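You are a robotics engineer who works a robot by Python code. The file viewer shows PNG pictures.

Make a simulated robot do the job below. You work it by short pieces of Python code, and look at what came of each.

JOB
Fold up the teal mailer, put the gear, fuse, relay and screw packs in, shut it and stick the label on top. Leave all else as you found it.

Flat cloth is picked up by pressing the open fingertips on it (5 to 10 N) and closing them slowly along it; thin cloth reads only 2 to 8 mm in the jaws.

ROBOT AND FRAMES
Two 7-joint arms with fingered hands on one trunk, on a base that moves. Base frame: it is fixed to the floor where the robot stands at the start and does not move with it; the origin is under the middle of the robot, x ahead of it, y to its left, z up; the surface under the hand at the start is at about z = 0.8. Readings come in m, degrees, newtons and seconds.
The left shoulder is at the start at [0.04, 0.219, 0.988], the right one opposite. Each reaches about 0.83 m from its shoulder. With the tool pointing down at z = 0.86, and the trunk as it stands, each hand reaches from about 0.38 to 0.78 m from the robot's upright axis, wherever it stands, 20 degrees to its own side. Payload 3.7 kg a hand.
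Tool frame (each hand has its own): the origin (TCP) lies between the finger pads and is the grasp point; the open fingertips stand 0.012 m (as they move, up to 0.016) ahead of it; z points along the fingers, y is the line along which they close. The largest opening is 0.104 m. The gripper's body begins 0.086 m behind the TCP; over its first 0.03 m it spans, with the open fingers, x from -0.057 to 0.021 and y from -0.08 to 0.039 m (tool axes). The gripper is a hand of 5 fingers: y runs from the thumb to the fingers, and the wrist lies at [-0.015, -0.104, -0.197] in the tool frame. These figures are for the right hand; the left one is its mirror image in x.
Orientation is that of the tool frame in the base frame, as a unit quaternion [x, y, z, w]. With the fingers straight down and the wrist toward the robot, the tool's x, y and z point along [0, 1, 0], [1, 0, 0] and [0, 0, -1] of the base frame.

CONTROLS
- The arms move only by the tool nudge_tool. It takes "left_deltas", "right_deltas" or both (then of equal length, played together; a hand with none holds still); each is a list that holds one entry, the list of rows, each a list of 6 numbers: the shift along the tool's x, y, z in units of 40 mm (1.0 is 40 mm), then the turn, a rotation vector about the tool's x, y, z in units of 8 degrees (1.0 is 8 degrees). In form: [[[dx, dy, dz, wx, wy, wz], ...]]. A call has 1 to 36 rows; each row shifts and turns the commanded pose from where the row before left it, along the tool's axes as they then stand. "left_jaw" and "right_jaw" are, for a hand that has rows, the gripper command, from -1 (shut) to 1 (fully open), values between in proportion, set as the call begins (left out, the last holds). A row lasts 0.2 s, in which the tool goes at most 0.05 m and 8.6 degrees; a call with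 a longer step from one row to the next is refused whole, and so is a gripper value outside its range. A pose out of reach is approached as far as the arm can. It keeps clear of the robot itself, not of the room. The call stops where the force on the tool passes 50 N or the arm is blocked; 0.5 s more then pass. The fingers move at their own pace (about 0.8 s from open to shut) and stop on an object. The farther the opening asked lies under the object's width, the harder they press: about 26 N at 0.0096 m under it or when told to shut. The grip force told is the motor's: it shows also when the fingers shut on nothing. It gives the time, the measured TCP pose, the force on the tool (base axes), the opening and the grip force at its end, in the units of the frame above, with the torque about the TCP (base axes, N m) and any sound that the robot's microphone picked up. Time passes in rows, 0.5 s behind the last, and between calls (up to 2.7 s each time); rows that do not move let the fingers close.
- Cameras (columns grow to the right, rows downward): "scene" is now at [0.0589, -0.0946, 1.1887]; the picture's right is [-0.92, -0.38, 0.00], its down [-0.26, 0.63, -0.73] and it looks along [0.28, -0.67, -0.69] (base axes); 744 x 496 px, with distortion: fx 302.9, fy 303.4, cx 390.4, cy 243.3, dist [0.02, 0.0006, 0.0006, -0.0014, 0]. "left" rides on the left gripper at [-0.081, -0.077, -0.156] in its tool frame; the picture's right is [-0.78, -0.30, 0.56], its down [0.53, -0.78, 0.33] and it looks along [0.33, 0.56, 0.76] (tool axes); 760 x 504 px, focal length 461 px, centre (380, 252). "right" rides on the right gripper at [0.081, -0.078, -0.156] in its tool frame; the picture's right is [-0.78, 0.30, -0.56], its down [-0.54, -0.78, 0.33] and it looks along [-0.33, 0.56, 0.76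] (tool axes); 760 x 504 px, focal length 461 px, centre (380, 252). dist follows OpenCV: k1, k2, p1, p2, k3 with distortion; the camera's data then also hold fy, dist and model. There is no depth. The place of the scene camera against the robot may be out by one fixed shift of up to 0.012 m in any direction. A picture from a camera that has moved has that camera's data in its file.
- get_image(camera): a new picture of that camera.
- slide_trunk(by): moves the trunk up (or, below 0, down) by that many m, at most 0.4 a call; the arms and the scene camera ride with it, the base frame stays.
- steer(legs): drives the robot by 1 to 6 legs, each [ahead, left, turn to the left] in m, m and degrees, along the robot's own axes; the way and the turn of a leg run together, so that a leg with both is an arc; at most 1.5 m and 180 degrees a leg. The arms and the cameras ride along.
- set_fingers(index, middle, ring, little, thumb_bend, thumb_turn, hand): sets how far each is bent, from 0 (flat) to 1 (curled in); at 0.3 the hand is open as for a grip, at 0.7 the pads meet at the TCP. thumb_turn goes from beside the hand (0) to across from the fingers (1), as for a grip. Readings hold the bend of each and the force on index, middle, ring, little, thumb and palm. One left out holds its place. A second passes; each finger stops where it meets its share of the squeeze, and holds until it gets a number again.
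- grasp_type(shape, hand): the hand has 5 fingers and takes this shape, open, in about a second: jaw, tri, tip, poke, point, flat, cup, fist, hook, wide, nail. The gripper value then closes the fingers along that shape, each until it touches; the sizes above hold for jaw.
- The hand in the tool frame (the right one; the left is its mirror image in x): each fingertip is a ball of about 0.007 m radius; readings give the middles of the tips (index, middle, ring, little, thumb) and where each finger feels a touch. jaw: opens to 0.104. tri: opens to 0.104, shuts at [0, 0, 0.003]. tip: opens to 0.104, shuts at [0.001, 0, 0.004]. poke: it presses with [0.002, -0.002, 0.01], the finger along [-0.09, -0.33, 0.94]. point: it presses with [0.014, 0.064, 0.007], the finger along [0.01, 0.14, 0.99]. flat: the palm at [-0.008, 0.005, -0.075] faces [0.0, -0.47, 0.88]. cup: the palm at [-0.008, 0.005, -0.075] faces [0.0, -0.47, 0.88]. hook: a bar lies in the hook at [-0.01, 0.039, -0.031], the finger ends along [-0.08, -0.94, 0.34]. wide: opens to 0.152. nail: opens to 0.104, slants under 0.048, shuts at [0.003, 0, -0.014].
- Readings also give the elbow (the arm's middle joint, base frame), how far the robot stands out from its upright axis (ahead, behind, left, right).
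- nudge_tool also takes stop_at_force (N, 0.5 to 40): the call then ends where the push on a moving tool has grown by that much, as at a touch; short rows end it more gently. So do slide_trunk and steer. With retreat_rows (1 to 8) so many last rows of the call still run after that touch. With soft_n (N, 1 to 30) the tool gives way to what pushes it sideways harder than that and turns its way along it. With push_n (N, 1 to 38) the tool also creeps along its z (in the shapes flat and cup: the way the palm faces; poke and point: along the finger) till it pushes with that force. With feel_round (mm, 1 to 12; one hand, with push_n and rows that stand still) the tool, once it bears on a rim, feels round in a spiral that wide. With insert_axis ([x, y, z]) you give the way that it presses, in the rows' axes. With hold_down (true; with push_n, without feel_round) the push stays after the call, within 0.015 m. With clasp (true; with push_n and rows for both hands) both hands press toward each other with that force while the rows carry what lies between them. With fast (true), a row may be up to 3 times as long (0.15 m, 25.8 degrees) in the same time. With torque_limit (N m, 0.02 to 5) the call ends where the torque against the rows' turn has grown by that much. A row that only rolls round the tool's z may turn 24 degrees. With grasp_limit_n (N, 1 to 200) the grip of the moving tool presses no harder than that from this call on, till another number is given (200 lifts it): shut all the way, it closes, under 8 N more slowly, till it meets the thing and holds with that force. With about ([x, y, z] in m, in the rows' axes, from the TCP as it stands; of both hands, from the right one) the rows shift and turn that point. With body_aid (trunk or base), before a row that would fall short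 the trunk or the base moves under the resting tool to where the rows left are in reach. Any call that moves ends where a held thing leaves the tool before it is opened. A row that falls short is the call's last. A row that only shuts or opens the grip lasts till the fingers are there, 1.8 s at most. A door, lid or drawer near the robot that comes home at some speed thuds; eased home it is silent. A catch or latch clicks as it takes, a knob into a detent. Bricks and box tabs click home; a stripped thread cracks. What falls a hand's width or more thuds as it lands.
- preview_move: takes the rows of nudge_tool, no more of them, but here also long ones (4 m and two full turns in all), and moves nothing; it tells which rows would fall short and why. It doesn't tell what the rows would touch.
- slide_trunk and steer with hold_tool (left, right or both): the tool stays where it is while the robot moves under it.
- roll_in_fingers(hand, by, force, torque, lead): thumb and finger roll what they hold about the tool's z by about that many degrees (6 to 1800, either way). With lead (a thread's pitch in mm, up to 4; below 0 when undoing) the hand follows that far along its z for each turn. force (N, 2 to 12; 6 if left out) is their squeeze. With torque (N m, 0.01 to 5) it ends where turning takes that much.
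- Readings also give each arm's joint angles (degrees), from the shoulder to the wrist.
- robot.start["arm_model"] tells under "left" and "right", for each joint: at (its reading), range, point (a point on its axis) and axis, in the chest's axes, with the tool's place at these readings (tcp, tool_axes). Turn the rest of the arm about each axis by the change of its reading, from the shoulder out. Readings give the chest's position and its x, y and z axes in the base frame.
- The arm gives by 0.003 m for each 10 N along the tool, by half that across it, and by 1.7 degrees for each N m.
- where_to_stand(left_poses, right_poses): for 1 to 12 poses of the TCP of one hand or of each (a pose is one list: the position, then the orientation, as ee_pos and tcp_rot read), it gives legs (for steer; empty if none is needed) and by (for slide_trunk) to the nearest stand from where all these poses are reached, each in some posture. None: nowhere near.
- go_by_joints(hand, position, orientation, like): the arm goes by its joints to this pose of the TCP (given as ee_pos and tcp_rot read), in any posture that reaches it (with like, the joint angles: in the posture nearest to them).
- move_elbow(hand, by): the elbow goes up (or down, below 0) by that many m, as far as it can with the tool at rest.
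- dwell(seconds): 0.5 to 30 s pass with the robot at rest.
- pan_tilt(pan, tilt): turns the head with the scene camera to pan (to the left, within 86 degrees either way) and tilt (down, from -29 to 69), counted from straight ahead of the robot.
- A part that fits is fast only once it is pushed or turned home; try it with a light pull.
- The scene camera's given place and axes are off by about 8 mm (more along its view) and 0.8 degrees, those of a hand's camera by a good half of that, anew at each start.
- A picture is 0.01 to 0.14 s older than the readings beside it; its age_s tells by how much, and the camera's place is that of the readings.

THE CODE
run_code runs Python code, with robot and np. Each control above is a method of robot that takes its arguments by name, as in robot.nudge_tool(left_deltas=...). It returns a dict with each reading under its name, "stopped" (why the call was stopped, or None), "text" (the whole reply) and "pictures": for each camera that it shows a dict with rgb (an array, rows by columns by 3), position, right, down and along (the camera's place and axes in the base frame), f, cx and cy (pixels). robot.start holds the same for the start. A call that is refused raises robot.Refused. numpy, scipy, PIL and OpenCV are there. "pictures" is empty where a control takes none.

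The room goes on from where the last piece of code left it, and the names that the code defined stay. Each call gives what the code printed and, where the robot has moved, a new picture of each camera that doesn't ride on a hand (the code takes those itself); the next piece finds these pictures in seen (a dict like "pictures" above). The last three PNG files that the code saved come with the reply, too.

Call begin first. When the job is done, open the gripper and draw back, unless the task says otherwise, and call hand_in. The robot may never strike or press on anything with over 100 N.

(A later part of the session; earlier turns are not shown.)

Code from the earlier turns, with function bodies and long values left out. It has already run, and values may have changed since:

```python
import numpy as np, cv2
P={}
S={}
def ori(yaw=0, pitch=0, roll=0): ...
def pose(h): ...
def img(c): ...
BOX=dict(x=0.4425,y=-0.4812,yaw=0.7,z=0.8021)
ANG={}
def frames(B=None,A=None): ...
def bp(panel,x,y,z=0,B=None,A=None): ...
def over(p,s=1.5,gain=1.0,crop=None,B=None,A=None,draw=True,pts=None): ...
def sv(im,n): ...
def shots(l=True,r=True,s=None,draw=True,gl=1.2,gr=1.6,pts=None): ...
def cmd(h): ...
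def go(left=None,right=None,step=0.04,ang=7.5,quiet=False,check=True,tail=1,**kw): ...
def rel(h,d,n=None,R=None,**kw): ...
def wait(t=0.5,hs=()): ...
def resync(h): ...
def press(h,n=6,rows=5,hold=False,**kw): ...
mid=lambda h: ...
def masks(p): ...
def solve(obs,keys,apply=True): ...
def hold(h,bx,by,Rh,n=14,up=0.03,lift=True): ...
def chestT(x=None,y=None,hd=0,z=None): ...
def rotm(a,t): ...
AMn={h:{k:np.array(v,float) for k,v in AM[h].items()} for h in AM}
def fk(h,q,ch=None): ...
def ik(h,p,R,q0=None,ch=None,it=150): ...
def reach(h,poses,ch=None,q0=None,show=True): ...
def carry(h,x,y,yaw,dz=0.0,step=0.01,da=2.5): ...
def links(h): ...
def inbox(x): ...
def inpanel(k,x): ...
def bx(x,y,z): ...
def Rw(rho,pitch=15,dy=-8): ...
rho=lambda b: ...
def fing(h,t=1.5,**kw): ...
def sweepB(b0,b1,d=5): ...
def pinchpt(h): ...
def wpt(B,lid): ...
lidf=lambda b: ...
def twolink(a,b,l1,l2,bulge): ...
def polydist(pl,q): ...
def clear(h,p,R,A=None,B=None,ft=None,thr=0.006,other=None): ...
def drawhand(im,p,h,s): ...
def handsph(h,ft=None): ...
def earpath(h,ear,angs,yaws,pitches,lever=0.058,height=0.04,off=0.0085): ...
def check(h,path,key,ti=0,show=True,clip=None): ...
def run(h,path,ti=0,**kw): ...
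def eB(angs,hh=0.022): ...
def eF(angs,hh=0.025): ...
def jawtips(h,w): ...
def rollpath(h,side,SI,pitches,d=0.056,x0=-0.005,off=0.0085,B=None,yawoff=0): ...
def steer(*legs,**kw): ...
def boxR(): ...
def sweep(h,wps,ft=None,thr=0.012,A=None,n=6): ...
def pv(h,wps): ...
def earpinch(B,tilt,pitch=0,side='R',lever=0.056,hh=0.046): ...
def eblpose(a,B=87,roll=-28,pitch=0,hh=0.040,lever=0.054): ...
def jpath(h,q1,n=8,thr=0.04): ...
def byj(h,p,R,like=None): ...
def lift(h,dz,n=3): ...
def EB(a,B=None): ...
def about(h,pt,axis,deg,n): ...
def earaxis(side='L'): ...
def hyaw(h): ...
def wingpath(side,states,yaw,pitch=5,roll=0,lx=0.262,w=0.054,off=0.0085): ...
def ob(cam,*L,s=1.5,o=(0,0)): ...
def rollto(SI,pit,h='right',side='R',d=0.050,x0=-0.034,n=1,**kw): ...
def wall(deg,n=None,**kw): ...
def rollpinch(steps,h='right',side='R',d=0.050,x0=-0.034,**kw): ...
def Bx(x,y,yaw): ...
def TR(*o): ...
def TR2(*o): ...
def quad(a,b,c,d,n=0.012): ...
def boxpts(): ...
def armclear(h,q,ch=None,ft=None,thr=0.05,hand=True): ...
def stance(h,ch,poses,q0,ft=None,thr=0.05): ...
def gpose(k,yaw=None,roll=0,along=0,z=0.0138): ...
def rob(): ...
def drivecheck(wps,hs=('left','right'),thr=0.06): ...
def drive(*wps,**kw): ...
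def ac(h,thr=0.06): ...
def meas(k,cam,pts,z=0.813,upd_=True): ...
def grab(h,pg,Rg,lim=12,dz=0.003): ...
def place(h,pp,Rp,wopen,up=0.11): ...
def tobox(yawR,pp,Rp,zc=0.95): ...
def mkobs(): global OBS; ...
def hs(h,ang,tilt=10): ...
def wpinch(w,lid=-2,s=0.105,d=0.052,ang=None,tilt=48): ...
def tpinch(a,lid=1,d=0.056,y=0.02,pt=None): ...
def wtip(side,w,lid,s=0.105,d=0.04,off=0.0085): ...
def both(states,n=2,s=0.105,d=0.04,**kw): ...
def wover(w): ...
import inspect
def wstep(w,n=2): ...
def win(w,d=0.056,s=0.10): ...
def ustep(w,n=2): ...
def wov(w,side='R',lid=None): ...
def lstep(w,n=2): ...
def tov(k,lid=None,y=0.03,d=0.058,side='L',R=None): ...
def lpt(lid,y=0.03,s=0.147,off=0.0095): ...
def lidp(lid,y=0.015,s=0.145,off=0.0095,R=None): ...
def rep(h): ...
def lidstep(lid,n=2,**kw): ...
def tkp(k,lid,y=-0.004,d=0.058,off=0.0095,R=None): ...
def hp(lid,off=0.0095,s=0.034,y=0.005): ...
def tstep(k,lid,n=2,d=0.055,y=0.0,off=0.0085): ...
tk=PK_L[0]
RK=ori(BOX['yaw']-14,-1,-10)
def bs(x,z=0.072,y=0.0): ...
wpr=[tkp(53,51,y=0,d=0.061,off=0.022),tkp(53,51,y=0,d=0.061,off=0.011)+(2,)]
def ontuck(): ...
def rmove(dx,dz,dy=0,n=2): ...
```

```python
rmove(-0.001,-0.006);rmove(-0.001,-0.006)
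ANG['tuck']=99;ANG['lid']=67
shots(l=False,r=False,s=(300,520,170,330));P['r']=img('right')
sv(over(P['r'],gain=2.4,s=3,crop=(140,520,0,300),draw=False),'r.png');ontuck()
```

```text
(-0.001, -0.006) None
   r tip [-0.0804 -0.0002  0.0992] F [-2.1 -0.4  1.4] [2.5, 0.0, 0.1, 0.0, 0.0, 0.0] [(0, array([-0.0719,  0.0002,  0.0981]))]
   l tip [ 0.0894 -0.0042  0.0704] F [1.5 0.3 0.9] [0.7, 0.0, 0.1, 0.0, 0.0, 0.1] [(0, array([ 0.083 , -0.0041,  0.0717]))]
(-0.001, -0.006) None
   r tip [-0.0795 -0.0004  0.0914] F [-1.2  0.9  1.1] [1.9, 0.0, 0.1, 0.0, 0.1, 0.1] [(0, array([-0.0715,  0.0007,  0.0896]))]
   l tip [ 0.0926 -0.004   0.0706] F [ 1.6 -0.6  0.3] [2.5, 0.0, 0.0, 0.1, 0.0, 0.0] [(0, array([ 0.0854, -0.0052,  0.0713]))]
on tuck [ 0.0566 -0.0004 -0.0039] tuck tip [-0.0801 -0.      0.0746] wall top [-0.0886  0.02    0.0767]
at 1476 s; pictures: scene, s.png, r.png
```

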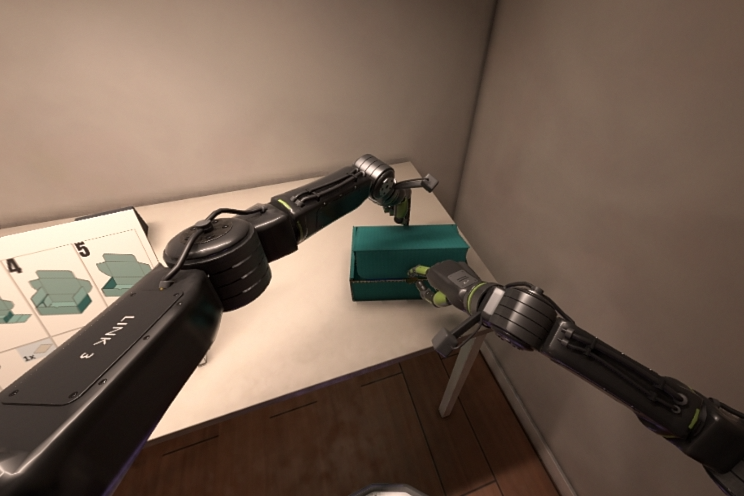

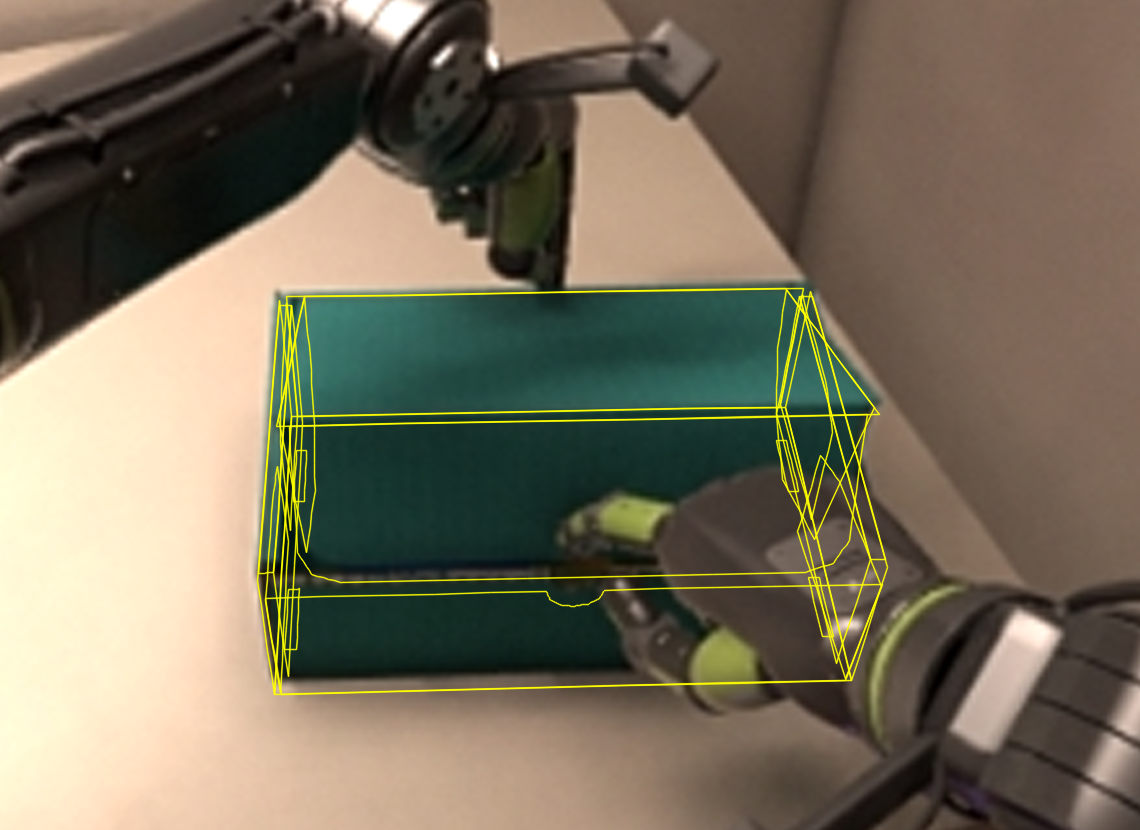

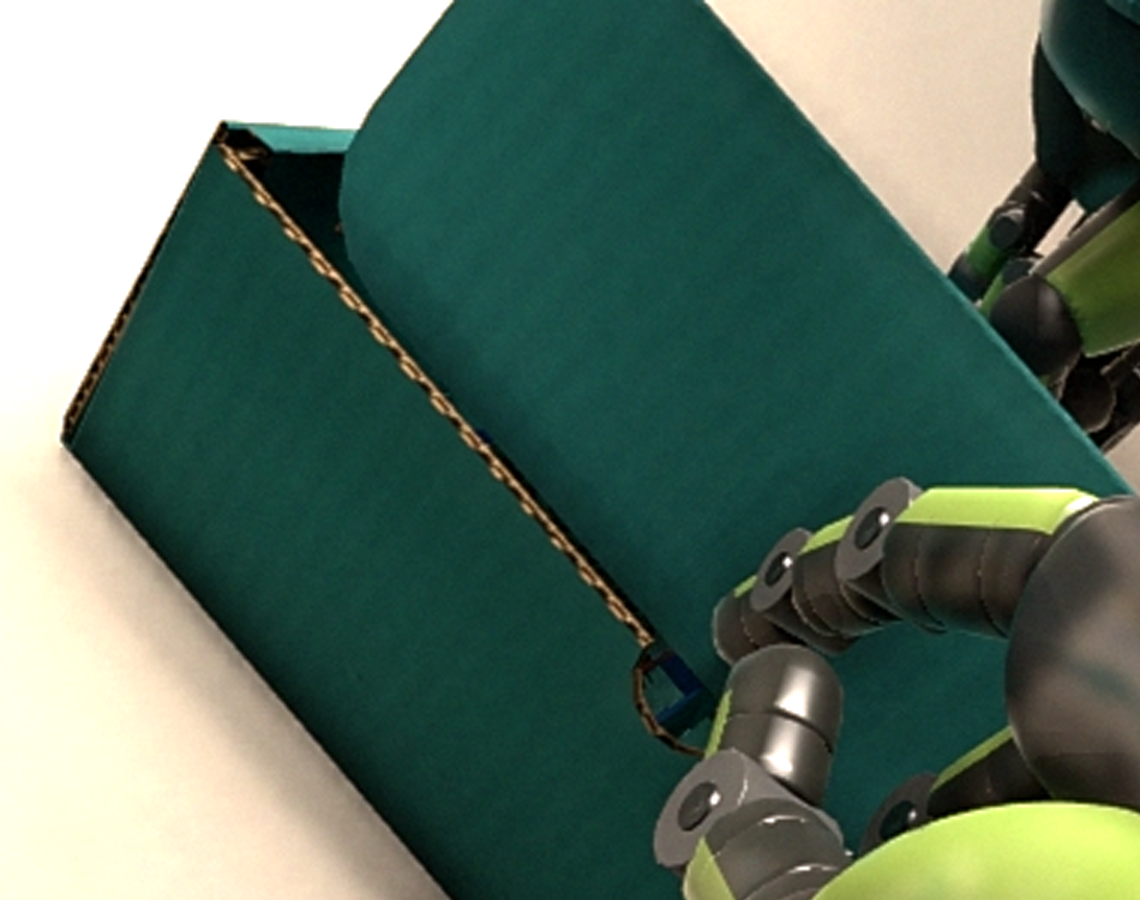

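```python
rmove(0.0,-0.006);rmove(0.0,-0.005)
ANG['tuck']=98;ANG['lid']=70
shots(l=False,r=False,s=(300,520,170,330),draw=False);P['r']=img('right')
sv(over(P['r'],gain=2.4,s=3,crop=(140,520,0,300),draw=False),'r.png');ontuck()
```

```text
(0.0, -0.006) None
   r tip [-0.08   -0.0006  0.0859] F [-2.9 -1.3  0.3] [2.1, 0.0, 0.0, 0.0, 0.0, 0.0] [(0, array([-0.0716, -0.0004,  0.0849]))]
   l tip [ 0.0925 -0.006   0.0696] F [0.6 0.2 1. ] [0.9, 0.0, 0.1, 0.0, 0.0, 0.1] [(0, array([ 0.0869, -0.0043,  0.0706]))]
(0.0, -0.005) None
   r tip [-0.0821 -0.0006  0.0813] F [-1.2 -0.7  0. ] [1.6, 0.0, 0.0, 0.1, 0.0, 0.0] [(0, array([-0.0719, -0.0009,  0.0779]))]
   l tip [ 0.0932 -0.0054  0.0704] F [-1.1  0.4  0.1] [0.4, 0.1, 0.0, 0.0, 0.0, 0.0] [(0, array([ 0.0874, -0.0037,  0.07  ]))]
on tuck [ 0.0587 -0.0006 -0.0047] tuck tip [-0.0809 -0.      0.0663] wall top [-0.0886  0.02    0.0767]
at 1479 s; pictures: scene, s.png, r.png
```

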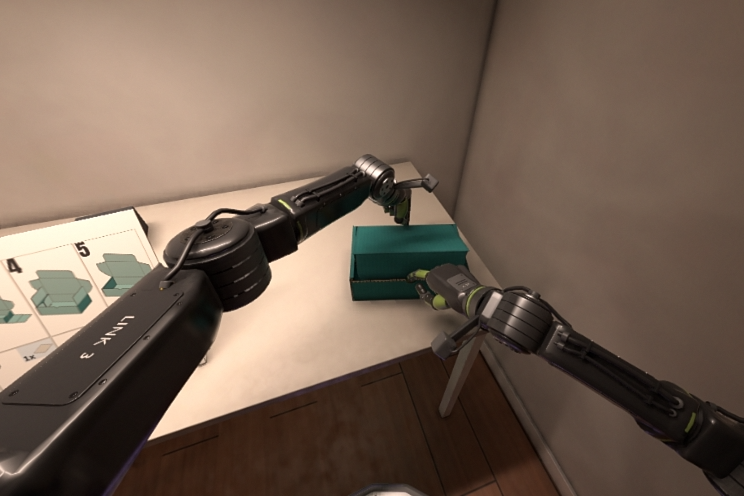

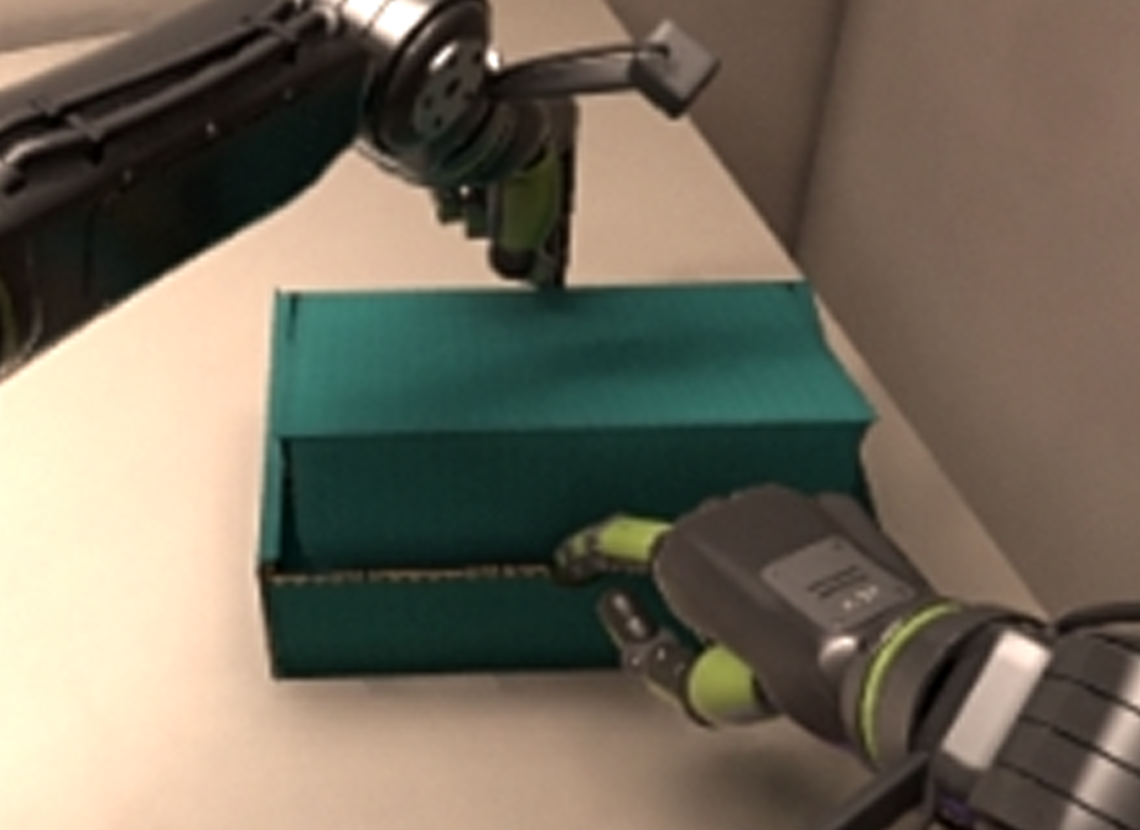

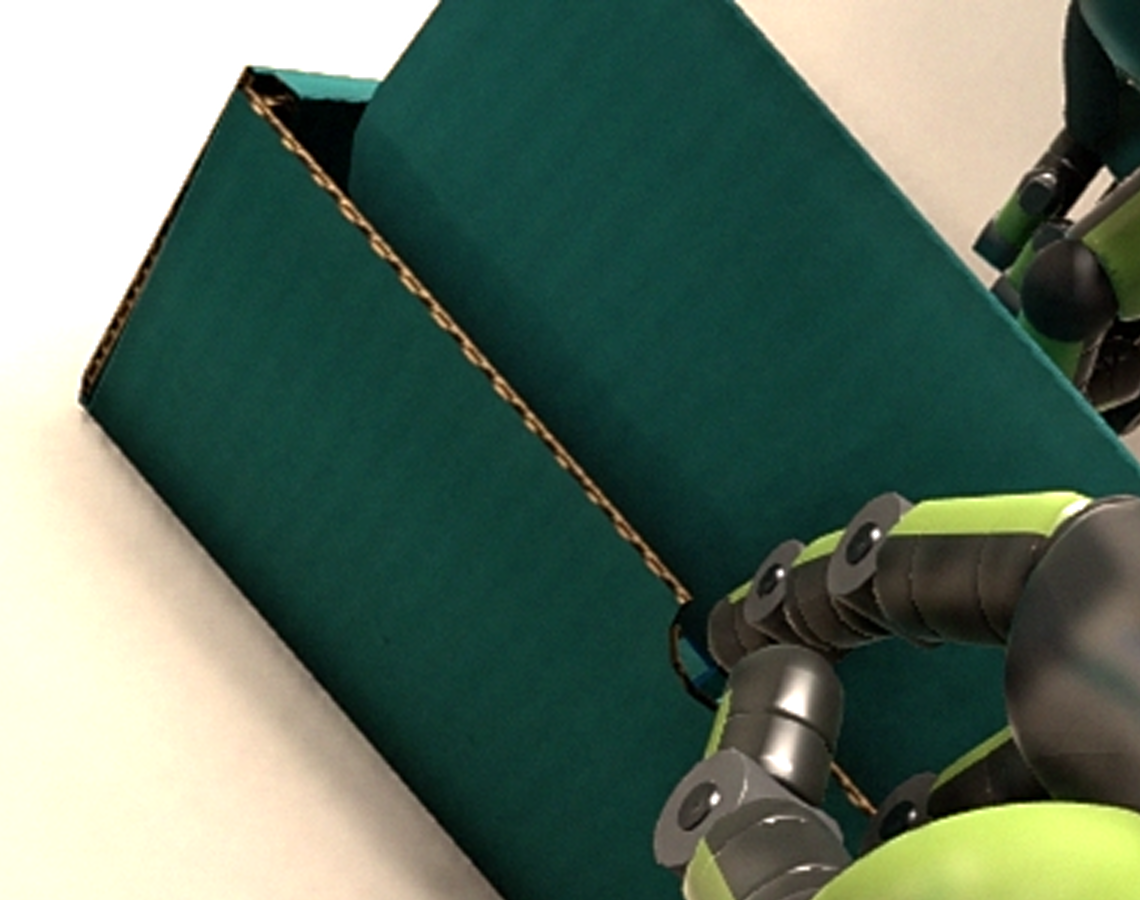

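```python
d=boxR()@np.array([0.005,0.0,0]);BOX['x']+=d[0];BOX['y']+=d[1];ANG['F']=89;ANG['B']=89.5;ANG['lid']=68;ANG['tuck']=100
def lp(lid,off=0.0085,s=0.10,y=0.025): return lpt(lid,y,s,off)-RK@tk,RK
wpl=[bs(0.092,0.10,-0.004)+(1,),bs(0.05,0.135,0.01)+(2,),lp(68,0.014)+(2,),lp(72)+(2,)]
print(sweep('left',wpl,thr=0.012),pv('left',wpl))
rmove(0.0,-0.002,n=1)
go(left=wpl,quiet=True);rep('left');rep('right')
r=go(left=[lp(76)+(2,)],right=[(cmd('right')[0]+boxR()@np.array([-0.02,0,0.004]),cmd('right')[1],2)],quiet=True);rep('left');rep('right')
ANG['lid']=76;ANG['tuck']=96
shots(l=True,r=True,s=(300,520,170,330))
```

```text
{'f0/B': (-2, 0), 'f0/lid': (-7, 3)} every row is in reach
(0.0, -0.002) None
   r tip [-0.0835 -0.0013  0.0814] F [-1.8  0.7  0. ] [2.0, 0.1, 0.1, 0.0, 0.0, 0.1] [(0, array([-0.0746, -0.0007,  0.0778]))]
   l tip [ 0.0875 -0.0027  0.0714] F [ 3.3  0.3 -1.5] [2.6, 0.0, 0.0, 0.0, 0.1, 0.0] [(0, array([ 0.0822, -0.0029,  0.071 ]))]
   l tip [-0.0102  0.026   0.1185] F [ 1.6 -0.3  1.9] [2.5, 0.0, 0.0, 0.0, 0.0, 0.1] [(0, array([-0.01  ,  0.0214,  0.1118]))]
   r tip [-0.0834 -0.0019  0.0805] F [0.8 0.3 0.5] [0.0, 0.1, 0.0, 0.0, 0.0, 0.0] []
   l tip [-0.0132  0.027   0.111 ] F [ 1.2 -0.3  1.8] [1.9, 0.0, 0.0, 0.0, 0.0, 0.0] [(0, array([-0.0111,  0.0232,  0.1041]))]
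   r tip [-0.1034 -0.0018  0.0838] F [ 0.8  0.5 -0.1] [0.1, 0.0, 0.0, 0.1, 0.1, 0.0] []
at 1482 s; pictures: scene, l.png, r.png, s.png
```

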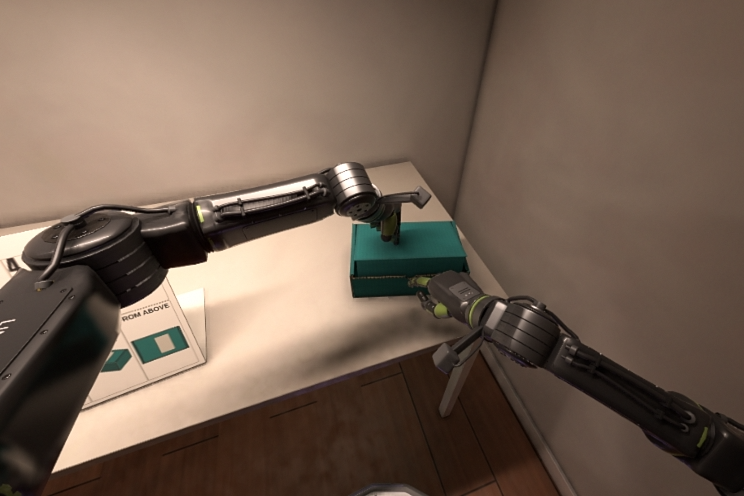

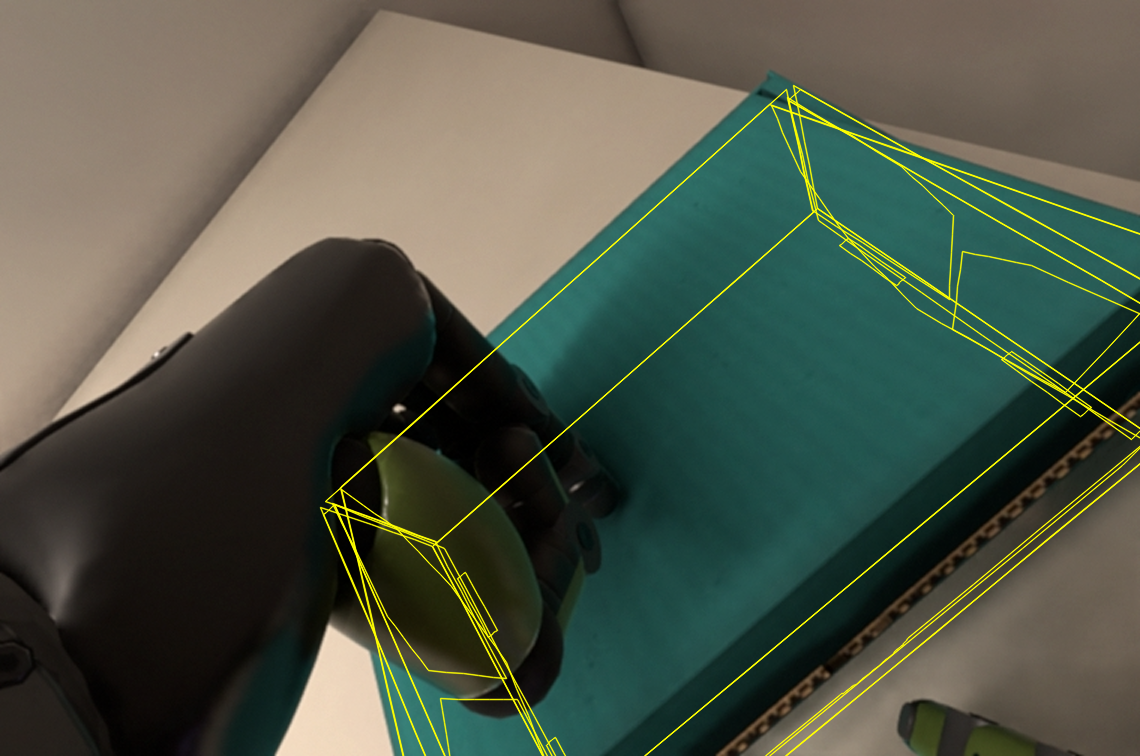

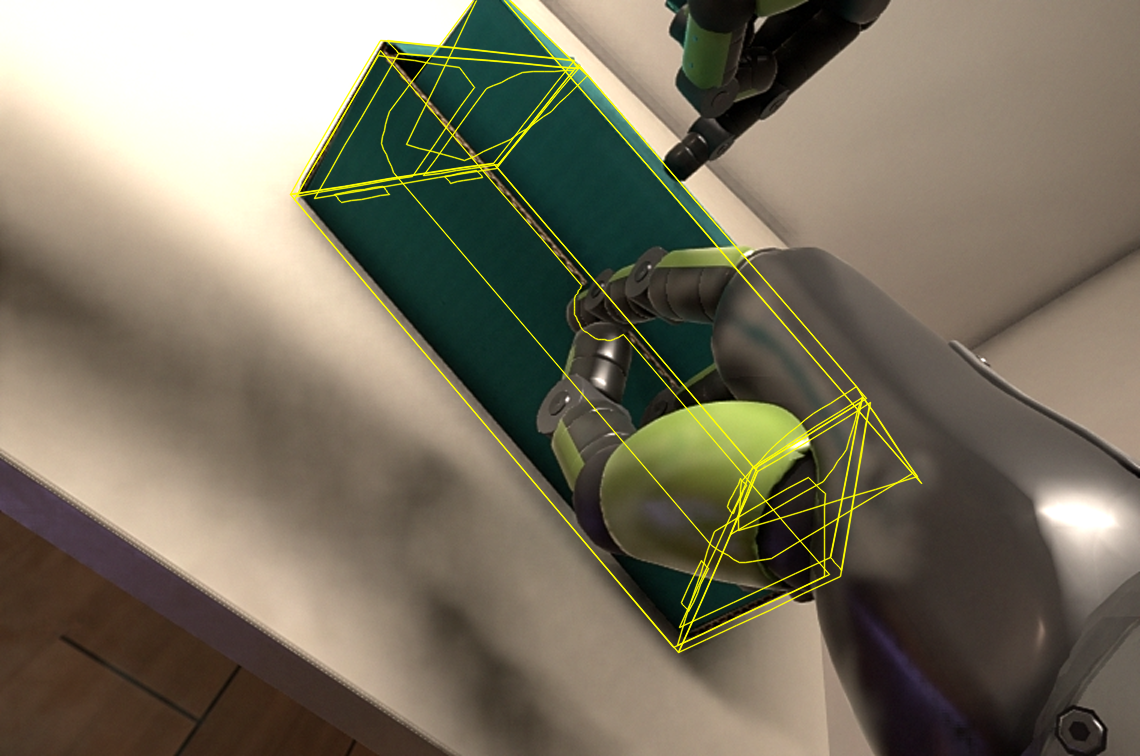

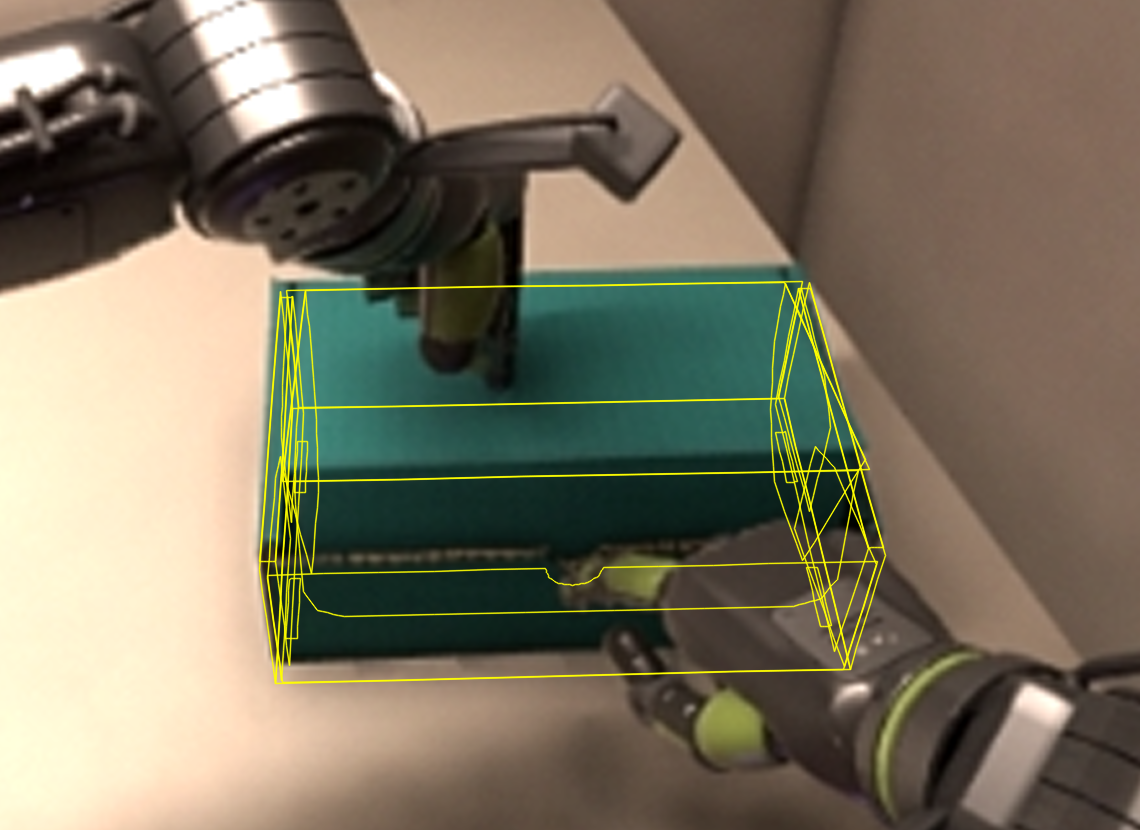

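```python
d=boxR()@np.array([0.006,0.0,0]);BOX['x']+=d[0];BOX['y']+=d[1]
for a in (80,84,87,89,91):
    r=go(left=[lp(a,s=0.108)+(2,)],quiet=True);print(a,end='');rep('left')
    if S['left_finger forces'][0]>7: break
ANG['lid']=a;ANG['tuck']=89
shots(l=True,r=True,s=(300,520,170,330))
```

```text
80   l tip [-0.025   0.0267  0.1092] F [0.6 0.4 1.4] [1.5, 0.0, 0.0, 0.0, 0.0, 0.1] [(0, array([-0.0229,  0.0266,  0.1019]))]
84   l tip [-0.0261  0.0257  0.1021] F [-1.3  0.   2.7] [2.0, 0.0, 0.1, 0.0, 0.0, 0.0] [(0, array([-0.0227,  0.0265,  0.0938]))]
87   l tip [-0.0268  0.0274  0.0951] F [-0.2  1.1  1.4] [1.7, 0.0, 0.0, 0.1, 0.1, 0.0] [(0, array([-0.0233,  0.03  ,  0.087 ]))]
89   l tip [-0.0262  0.0237  0.0904] F [-0.5  0.8  0.6] [0.5, 0.1, 0.0, 0.1, 0.0, 0.0] [(0, array([-0.0231,  0.0274,  0.0827]))]
91   l tip [-0.0268  0.0265  0.0877] F [-0.2 -0.4  2.5] [1.6, 0.0, 0.0, 0.0, 0.0, 0.1] [(0, array([-0.0231,  0.0296,  0.0788]))]
at 1488 s; pictures: scene, l.png, r.png, s.png
```

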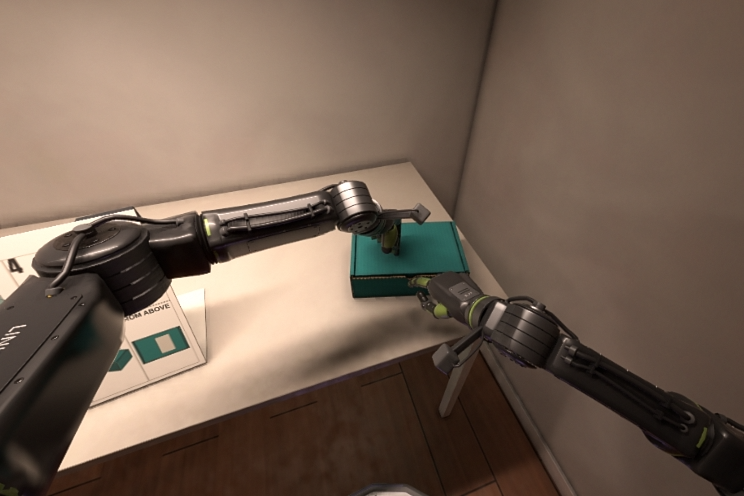

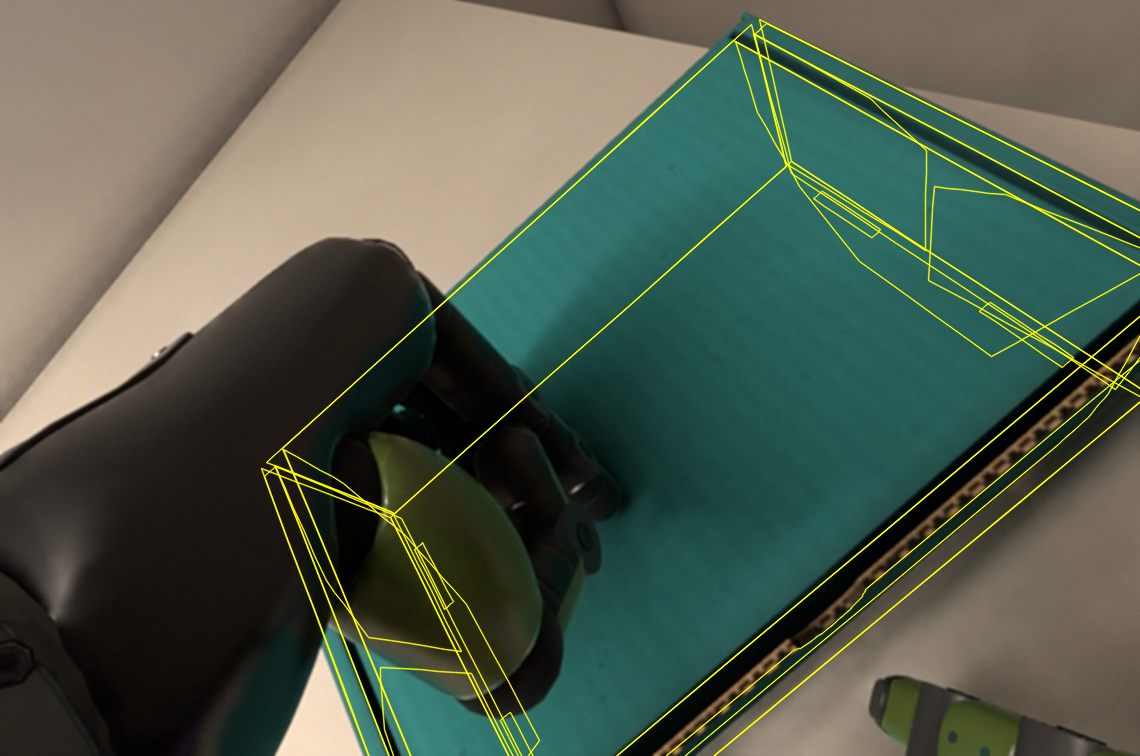

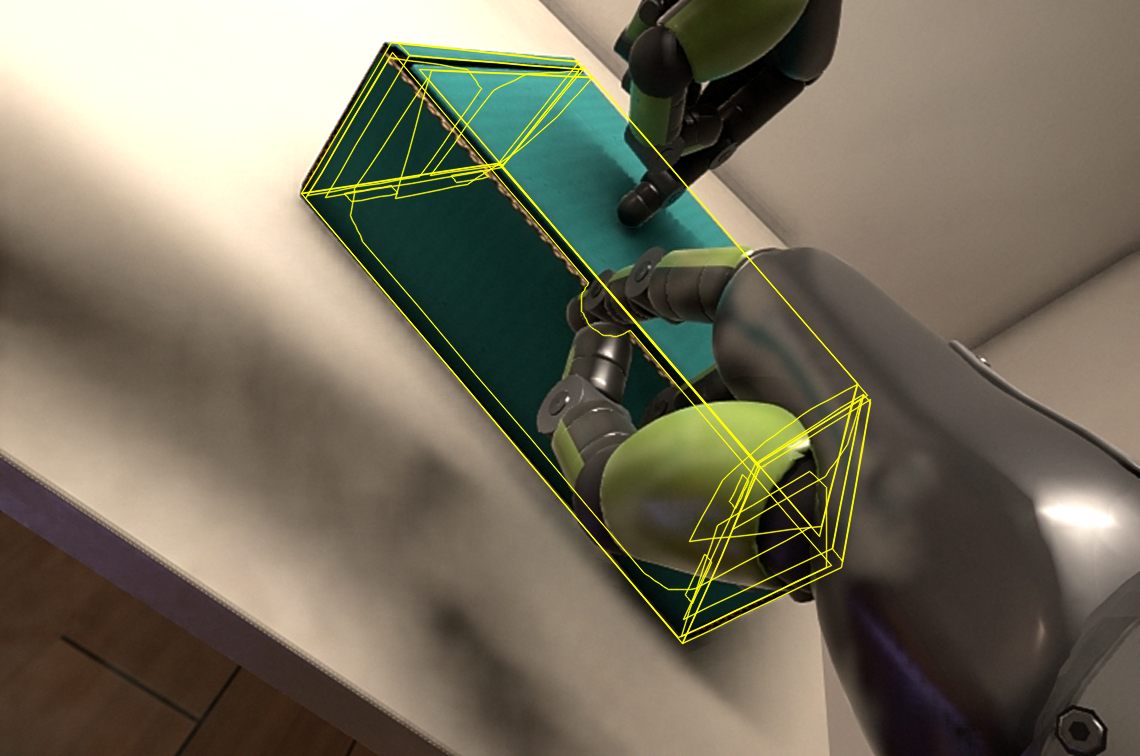

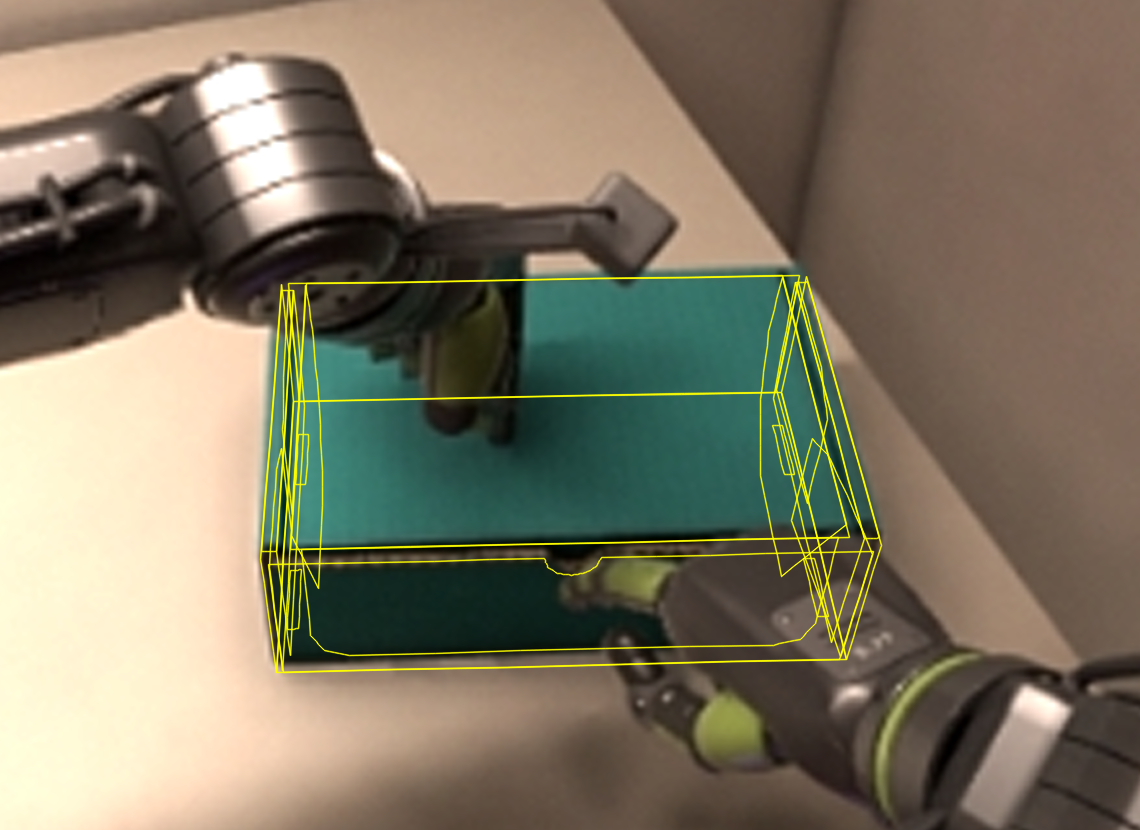

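```python
press('left',5,rows=8,hold=True);rep('left')
wait(20);rep('left')
P['r']=img('right');sv(over(P['r'],gain=2.0,s=3,crop=(180,560,0,300),draw=False),'a.png')
lift('left',0.03,4);rep('left')
wait(3)
P['r']=img('right');sv(over(P['r'],gain=2.0,s=3,crop=(180,560,0,300),draw=False),'b.png')
P['s']=img('scene');sv(over(P['s'],s=1140/220,crop=(300,520,170,330),gain=1.15,draw=False),'s.png')
```

```text
L p[ 0.4339 -0.5167  0.8869] z[-0.11 -0.14 -0.98] y[ 0.86 -0.5  -0.02] F[1.3 0.1 2.4] w0.0002 ff[2.9, 0.1, 0.0, 0.1, 0.0, 0.0] el[ 0.3  -0.14  1.11] q[78, 21, -89, 84, 53, -57, 63]
     touch [(0, array([0.0029, 0.0022, 0.0093]), array([ 0.4363, -0.5166,  0.8772]))]
   l tip [-0.0282  0.0263  0.0835] F [1.2 0.4 2.4] [2.9, 0.1, 0.0, 0.1, 0.0, 0.0] [(0, array([-0.0239,  0.0301,  0.0751]))]
   l tip [-0.0348  0.0264  0.0836] F [-2.9  0.5  7.6] [6.7, 0.0, 0.1, 0.0, 0.0, 0.1] [(0, array([-0.0321,  0.0311,  0.0765]))]
L p[ 0.4313 -0.5171  0.9134] z[-0.11 -0.14 -0.98] y[ 0.86 -0.5  -0.02] F[ 0.7 -0.8  0.1] w0.0002 ff[0.1, 0.0, 0.0, 0.0, 0.0, 0.1] el[ 0.3  -0.14  1.12] q[80, 22, -88, 85, 55, -60, 62]
   l tip [-0.0282  0.0251  0.1085] F [ 0.9 -0.6  0.1] [0.1, 0.0, 0.0, 0.0, 0.0, 0.1] []
at 1514 s; pictures: scene, a.png, b.png, s.png
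```

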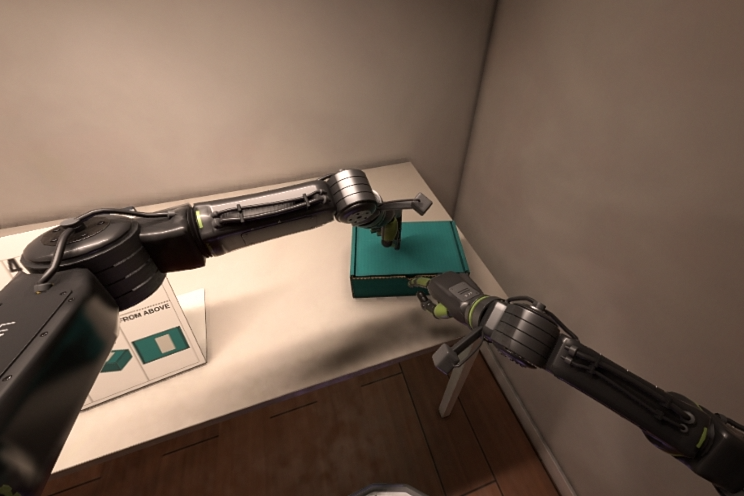

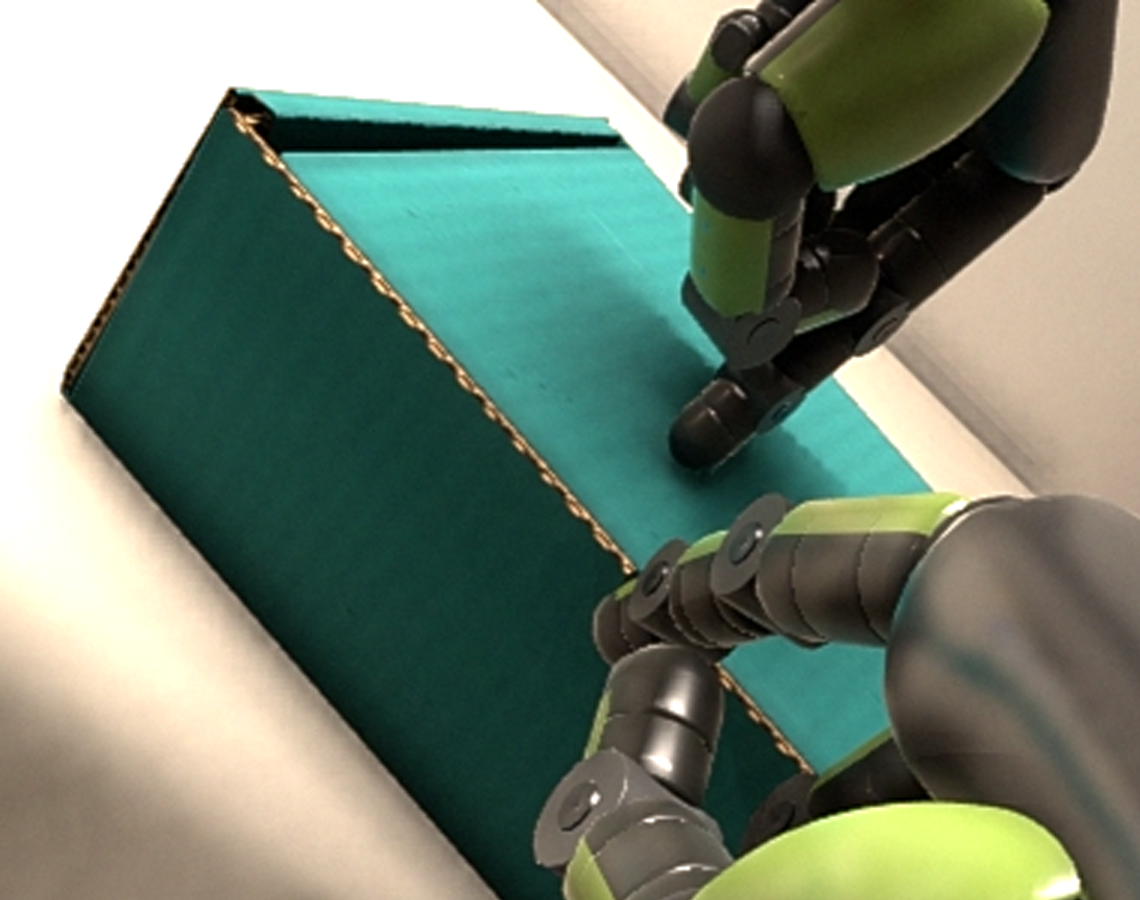

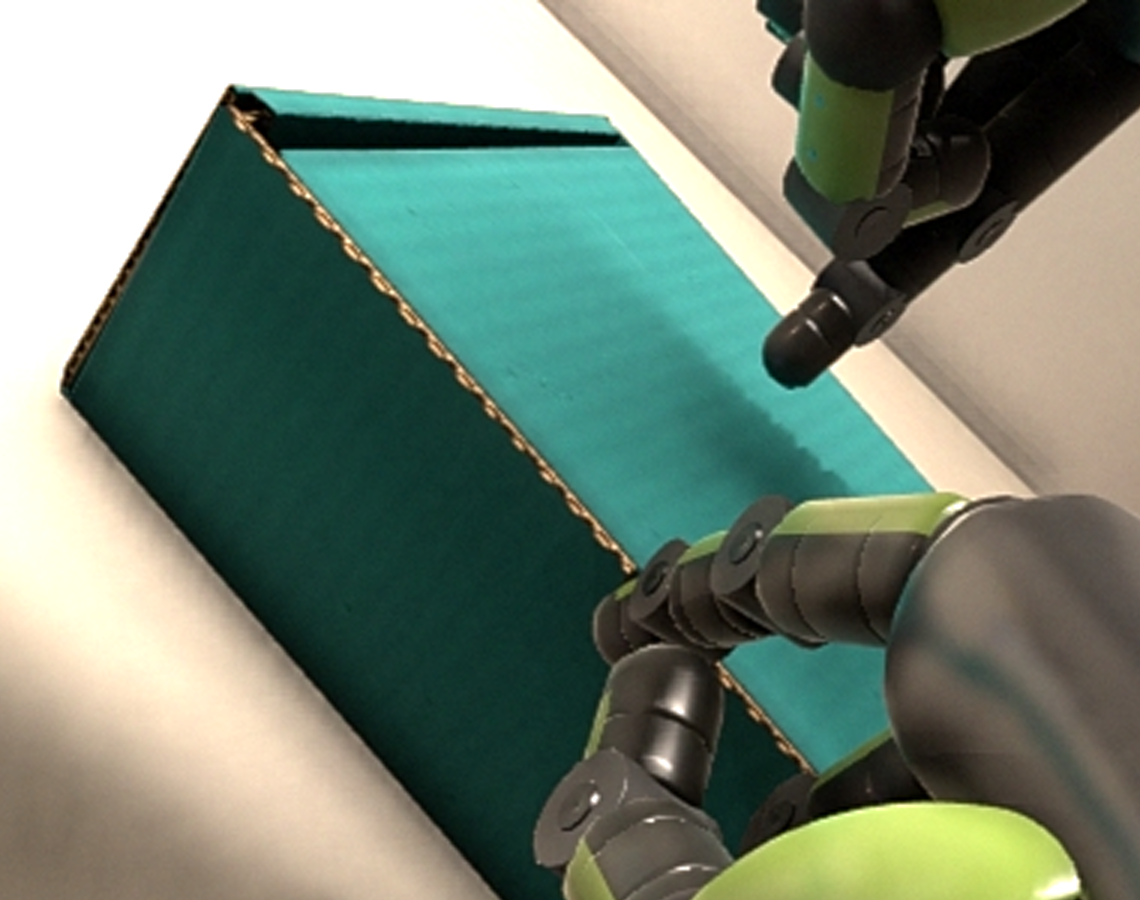

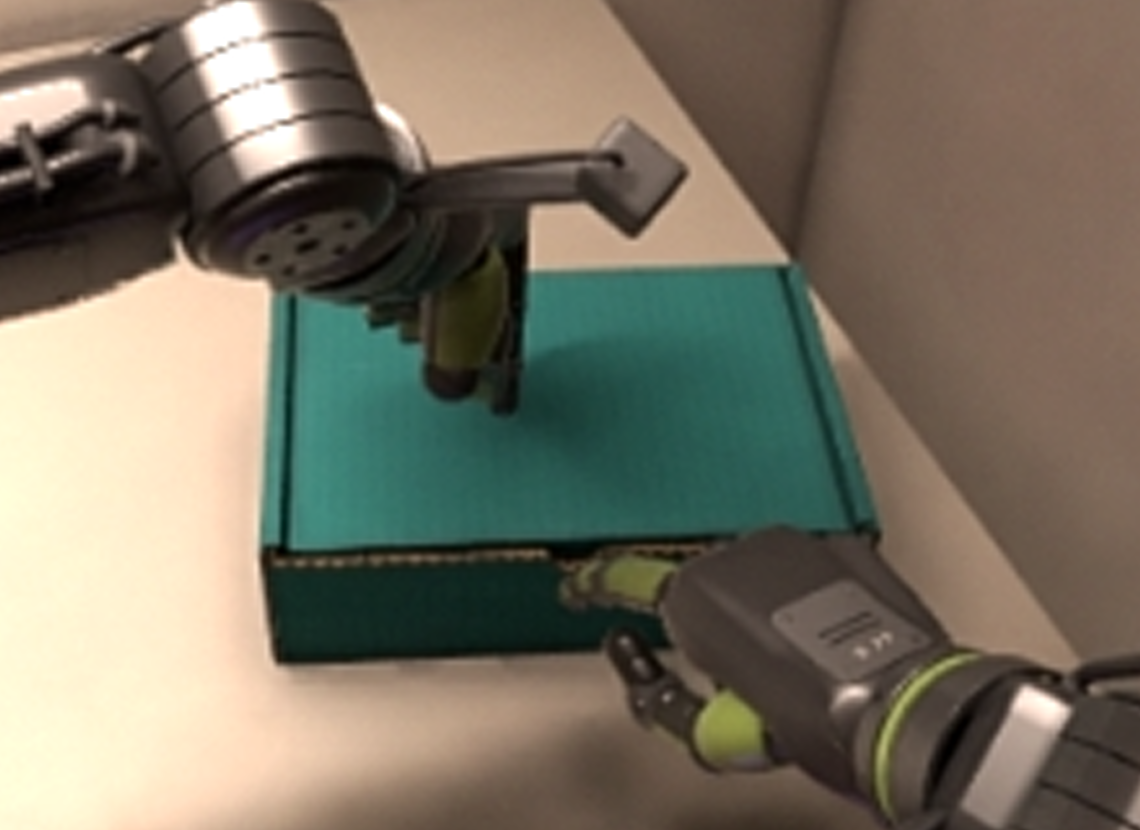

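```python
ANG['lid']=93;ANG['tuck']=86;mkobs()
go(left=[(cmd('left')[0]+boxR()@np.array([-0.02,0.13,0.08]),ori(BOX['yaw']-10,5,0))],right=[(cmd('right')[0]+boxR()@np.array([0.03,-0.03,0.09]),ori(BOX['yaw']+20,5,0))])
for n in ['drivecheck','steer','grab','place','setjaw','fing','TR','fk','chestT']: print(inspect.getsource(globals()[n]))
print({h:AMn[h]['range'].tolist() for h in AMn})
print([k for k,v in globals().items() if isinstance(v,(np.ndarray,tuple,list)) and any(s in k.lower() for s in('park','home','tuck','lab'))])
shots(l=False,r=False,s=(280,520,150,330))
```

```text
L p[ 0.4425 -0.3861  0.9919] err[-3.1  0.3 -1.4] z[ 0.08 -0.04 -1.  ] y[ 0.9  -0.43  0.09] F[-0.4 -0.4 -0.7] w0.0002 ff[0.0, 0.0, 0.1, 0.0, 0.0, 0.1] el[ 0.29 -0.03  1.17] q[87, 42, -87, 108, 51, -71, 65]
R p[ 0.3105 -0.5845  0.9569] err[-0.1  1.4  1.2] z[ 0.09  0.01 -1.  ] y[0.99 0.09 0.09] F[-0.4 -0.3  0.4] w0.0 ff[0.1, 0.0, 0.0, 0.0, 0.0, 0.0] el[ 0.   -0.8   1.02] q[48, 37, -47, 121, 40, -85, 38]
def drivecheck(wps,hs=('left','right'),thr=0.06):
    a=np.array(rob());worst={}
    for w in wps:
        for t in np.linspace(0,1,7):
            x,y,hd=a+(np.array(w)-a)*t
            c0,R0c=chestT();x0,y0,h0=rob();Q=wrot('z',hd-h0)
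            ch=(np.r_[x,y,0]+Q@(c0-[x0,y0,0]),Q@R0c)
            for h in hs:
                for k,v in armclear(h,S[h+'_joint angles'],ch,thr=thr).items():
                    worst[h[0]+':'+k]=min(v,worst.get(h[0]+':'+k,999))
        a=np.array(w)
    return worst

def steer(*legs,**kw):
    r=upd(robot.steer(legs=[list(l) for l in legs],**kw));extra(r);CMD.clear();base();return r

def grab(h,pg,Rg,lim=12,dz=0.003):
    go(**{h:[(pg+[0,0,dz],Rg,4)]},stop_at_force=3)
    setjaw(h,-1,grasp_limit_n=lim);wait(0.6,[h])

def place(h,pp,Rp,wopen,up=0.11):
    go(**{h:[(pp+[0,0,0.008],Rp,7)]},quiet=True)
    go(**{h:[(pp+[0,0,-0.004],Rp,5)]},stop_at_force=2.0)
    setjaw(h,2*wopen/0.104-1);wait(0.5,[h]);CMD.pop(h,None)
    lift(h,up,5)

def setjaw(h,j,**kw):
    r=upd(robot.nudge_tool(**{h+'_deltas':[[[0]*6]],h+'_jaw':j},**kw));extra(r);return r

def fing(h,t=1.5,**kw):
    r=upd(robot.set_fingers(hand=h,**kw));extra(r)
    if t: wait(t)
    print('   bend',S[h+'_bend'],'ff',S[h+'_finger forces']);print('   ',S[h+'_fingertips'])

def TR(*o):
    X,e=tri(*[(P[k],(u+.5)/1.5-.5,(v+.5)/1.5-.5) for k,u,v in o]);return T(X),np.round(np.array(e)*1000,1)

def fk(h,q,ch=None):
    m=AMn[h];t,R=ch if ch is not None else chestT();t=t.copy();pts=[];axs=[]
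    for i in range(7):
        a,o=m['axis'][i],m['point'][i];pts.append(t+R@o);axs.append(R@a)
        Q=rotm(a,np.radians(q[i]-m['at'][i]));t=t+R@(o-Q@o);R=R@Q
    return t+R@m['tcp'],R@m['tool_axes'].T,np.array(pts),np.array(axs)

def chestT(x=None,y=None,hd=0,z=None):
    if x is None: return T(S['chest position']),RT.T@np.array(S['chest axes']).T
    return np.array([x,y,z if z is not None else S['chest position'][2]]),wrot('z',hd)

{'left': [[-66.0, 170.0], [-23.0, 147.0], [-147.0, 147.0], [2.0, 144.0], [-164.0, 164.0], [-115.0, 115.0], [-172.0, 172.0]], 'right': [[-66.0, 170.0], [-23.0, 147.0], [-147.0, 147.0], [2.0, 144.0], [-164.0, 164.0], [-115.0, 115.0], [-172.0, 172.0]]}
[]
at 1516 s; pictures: scene, s.png
```

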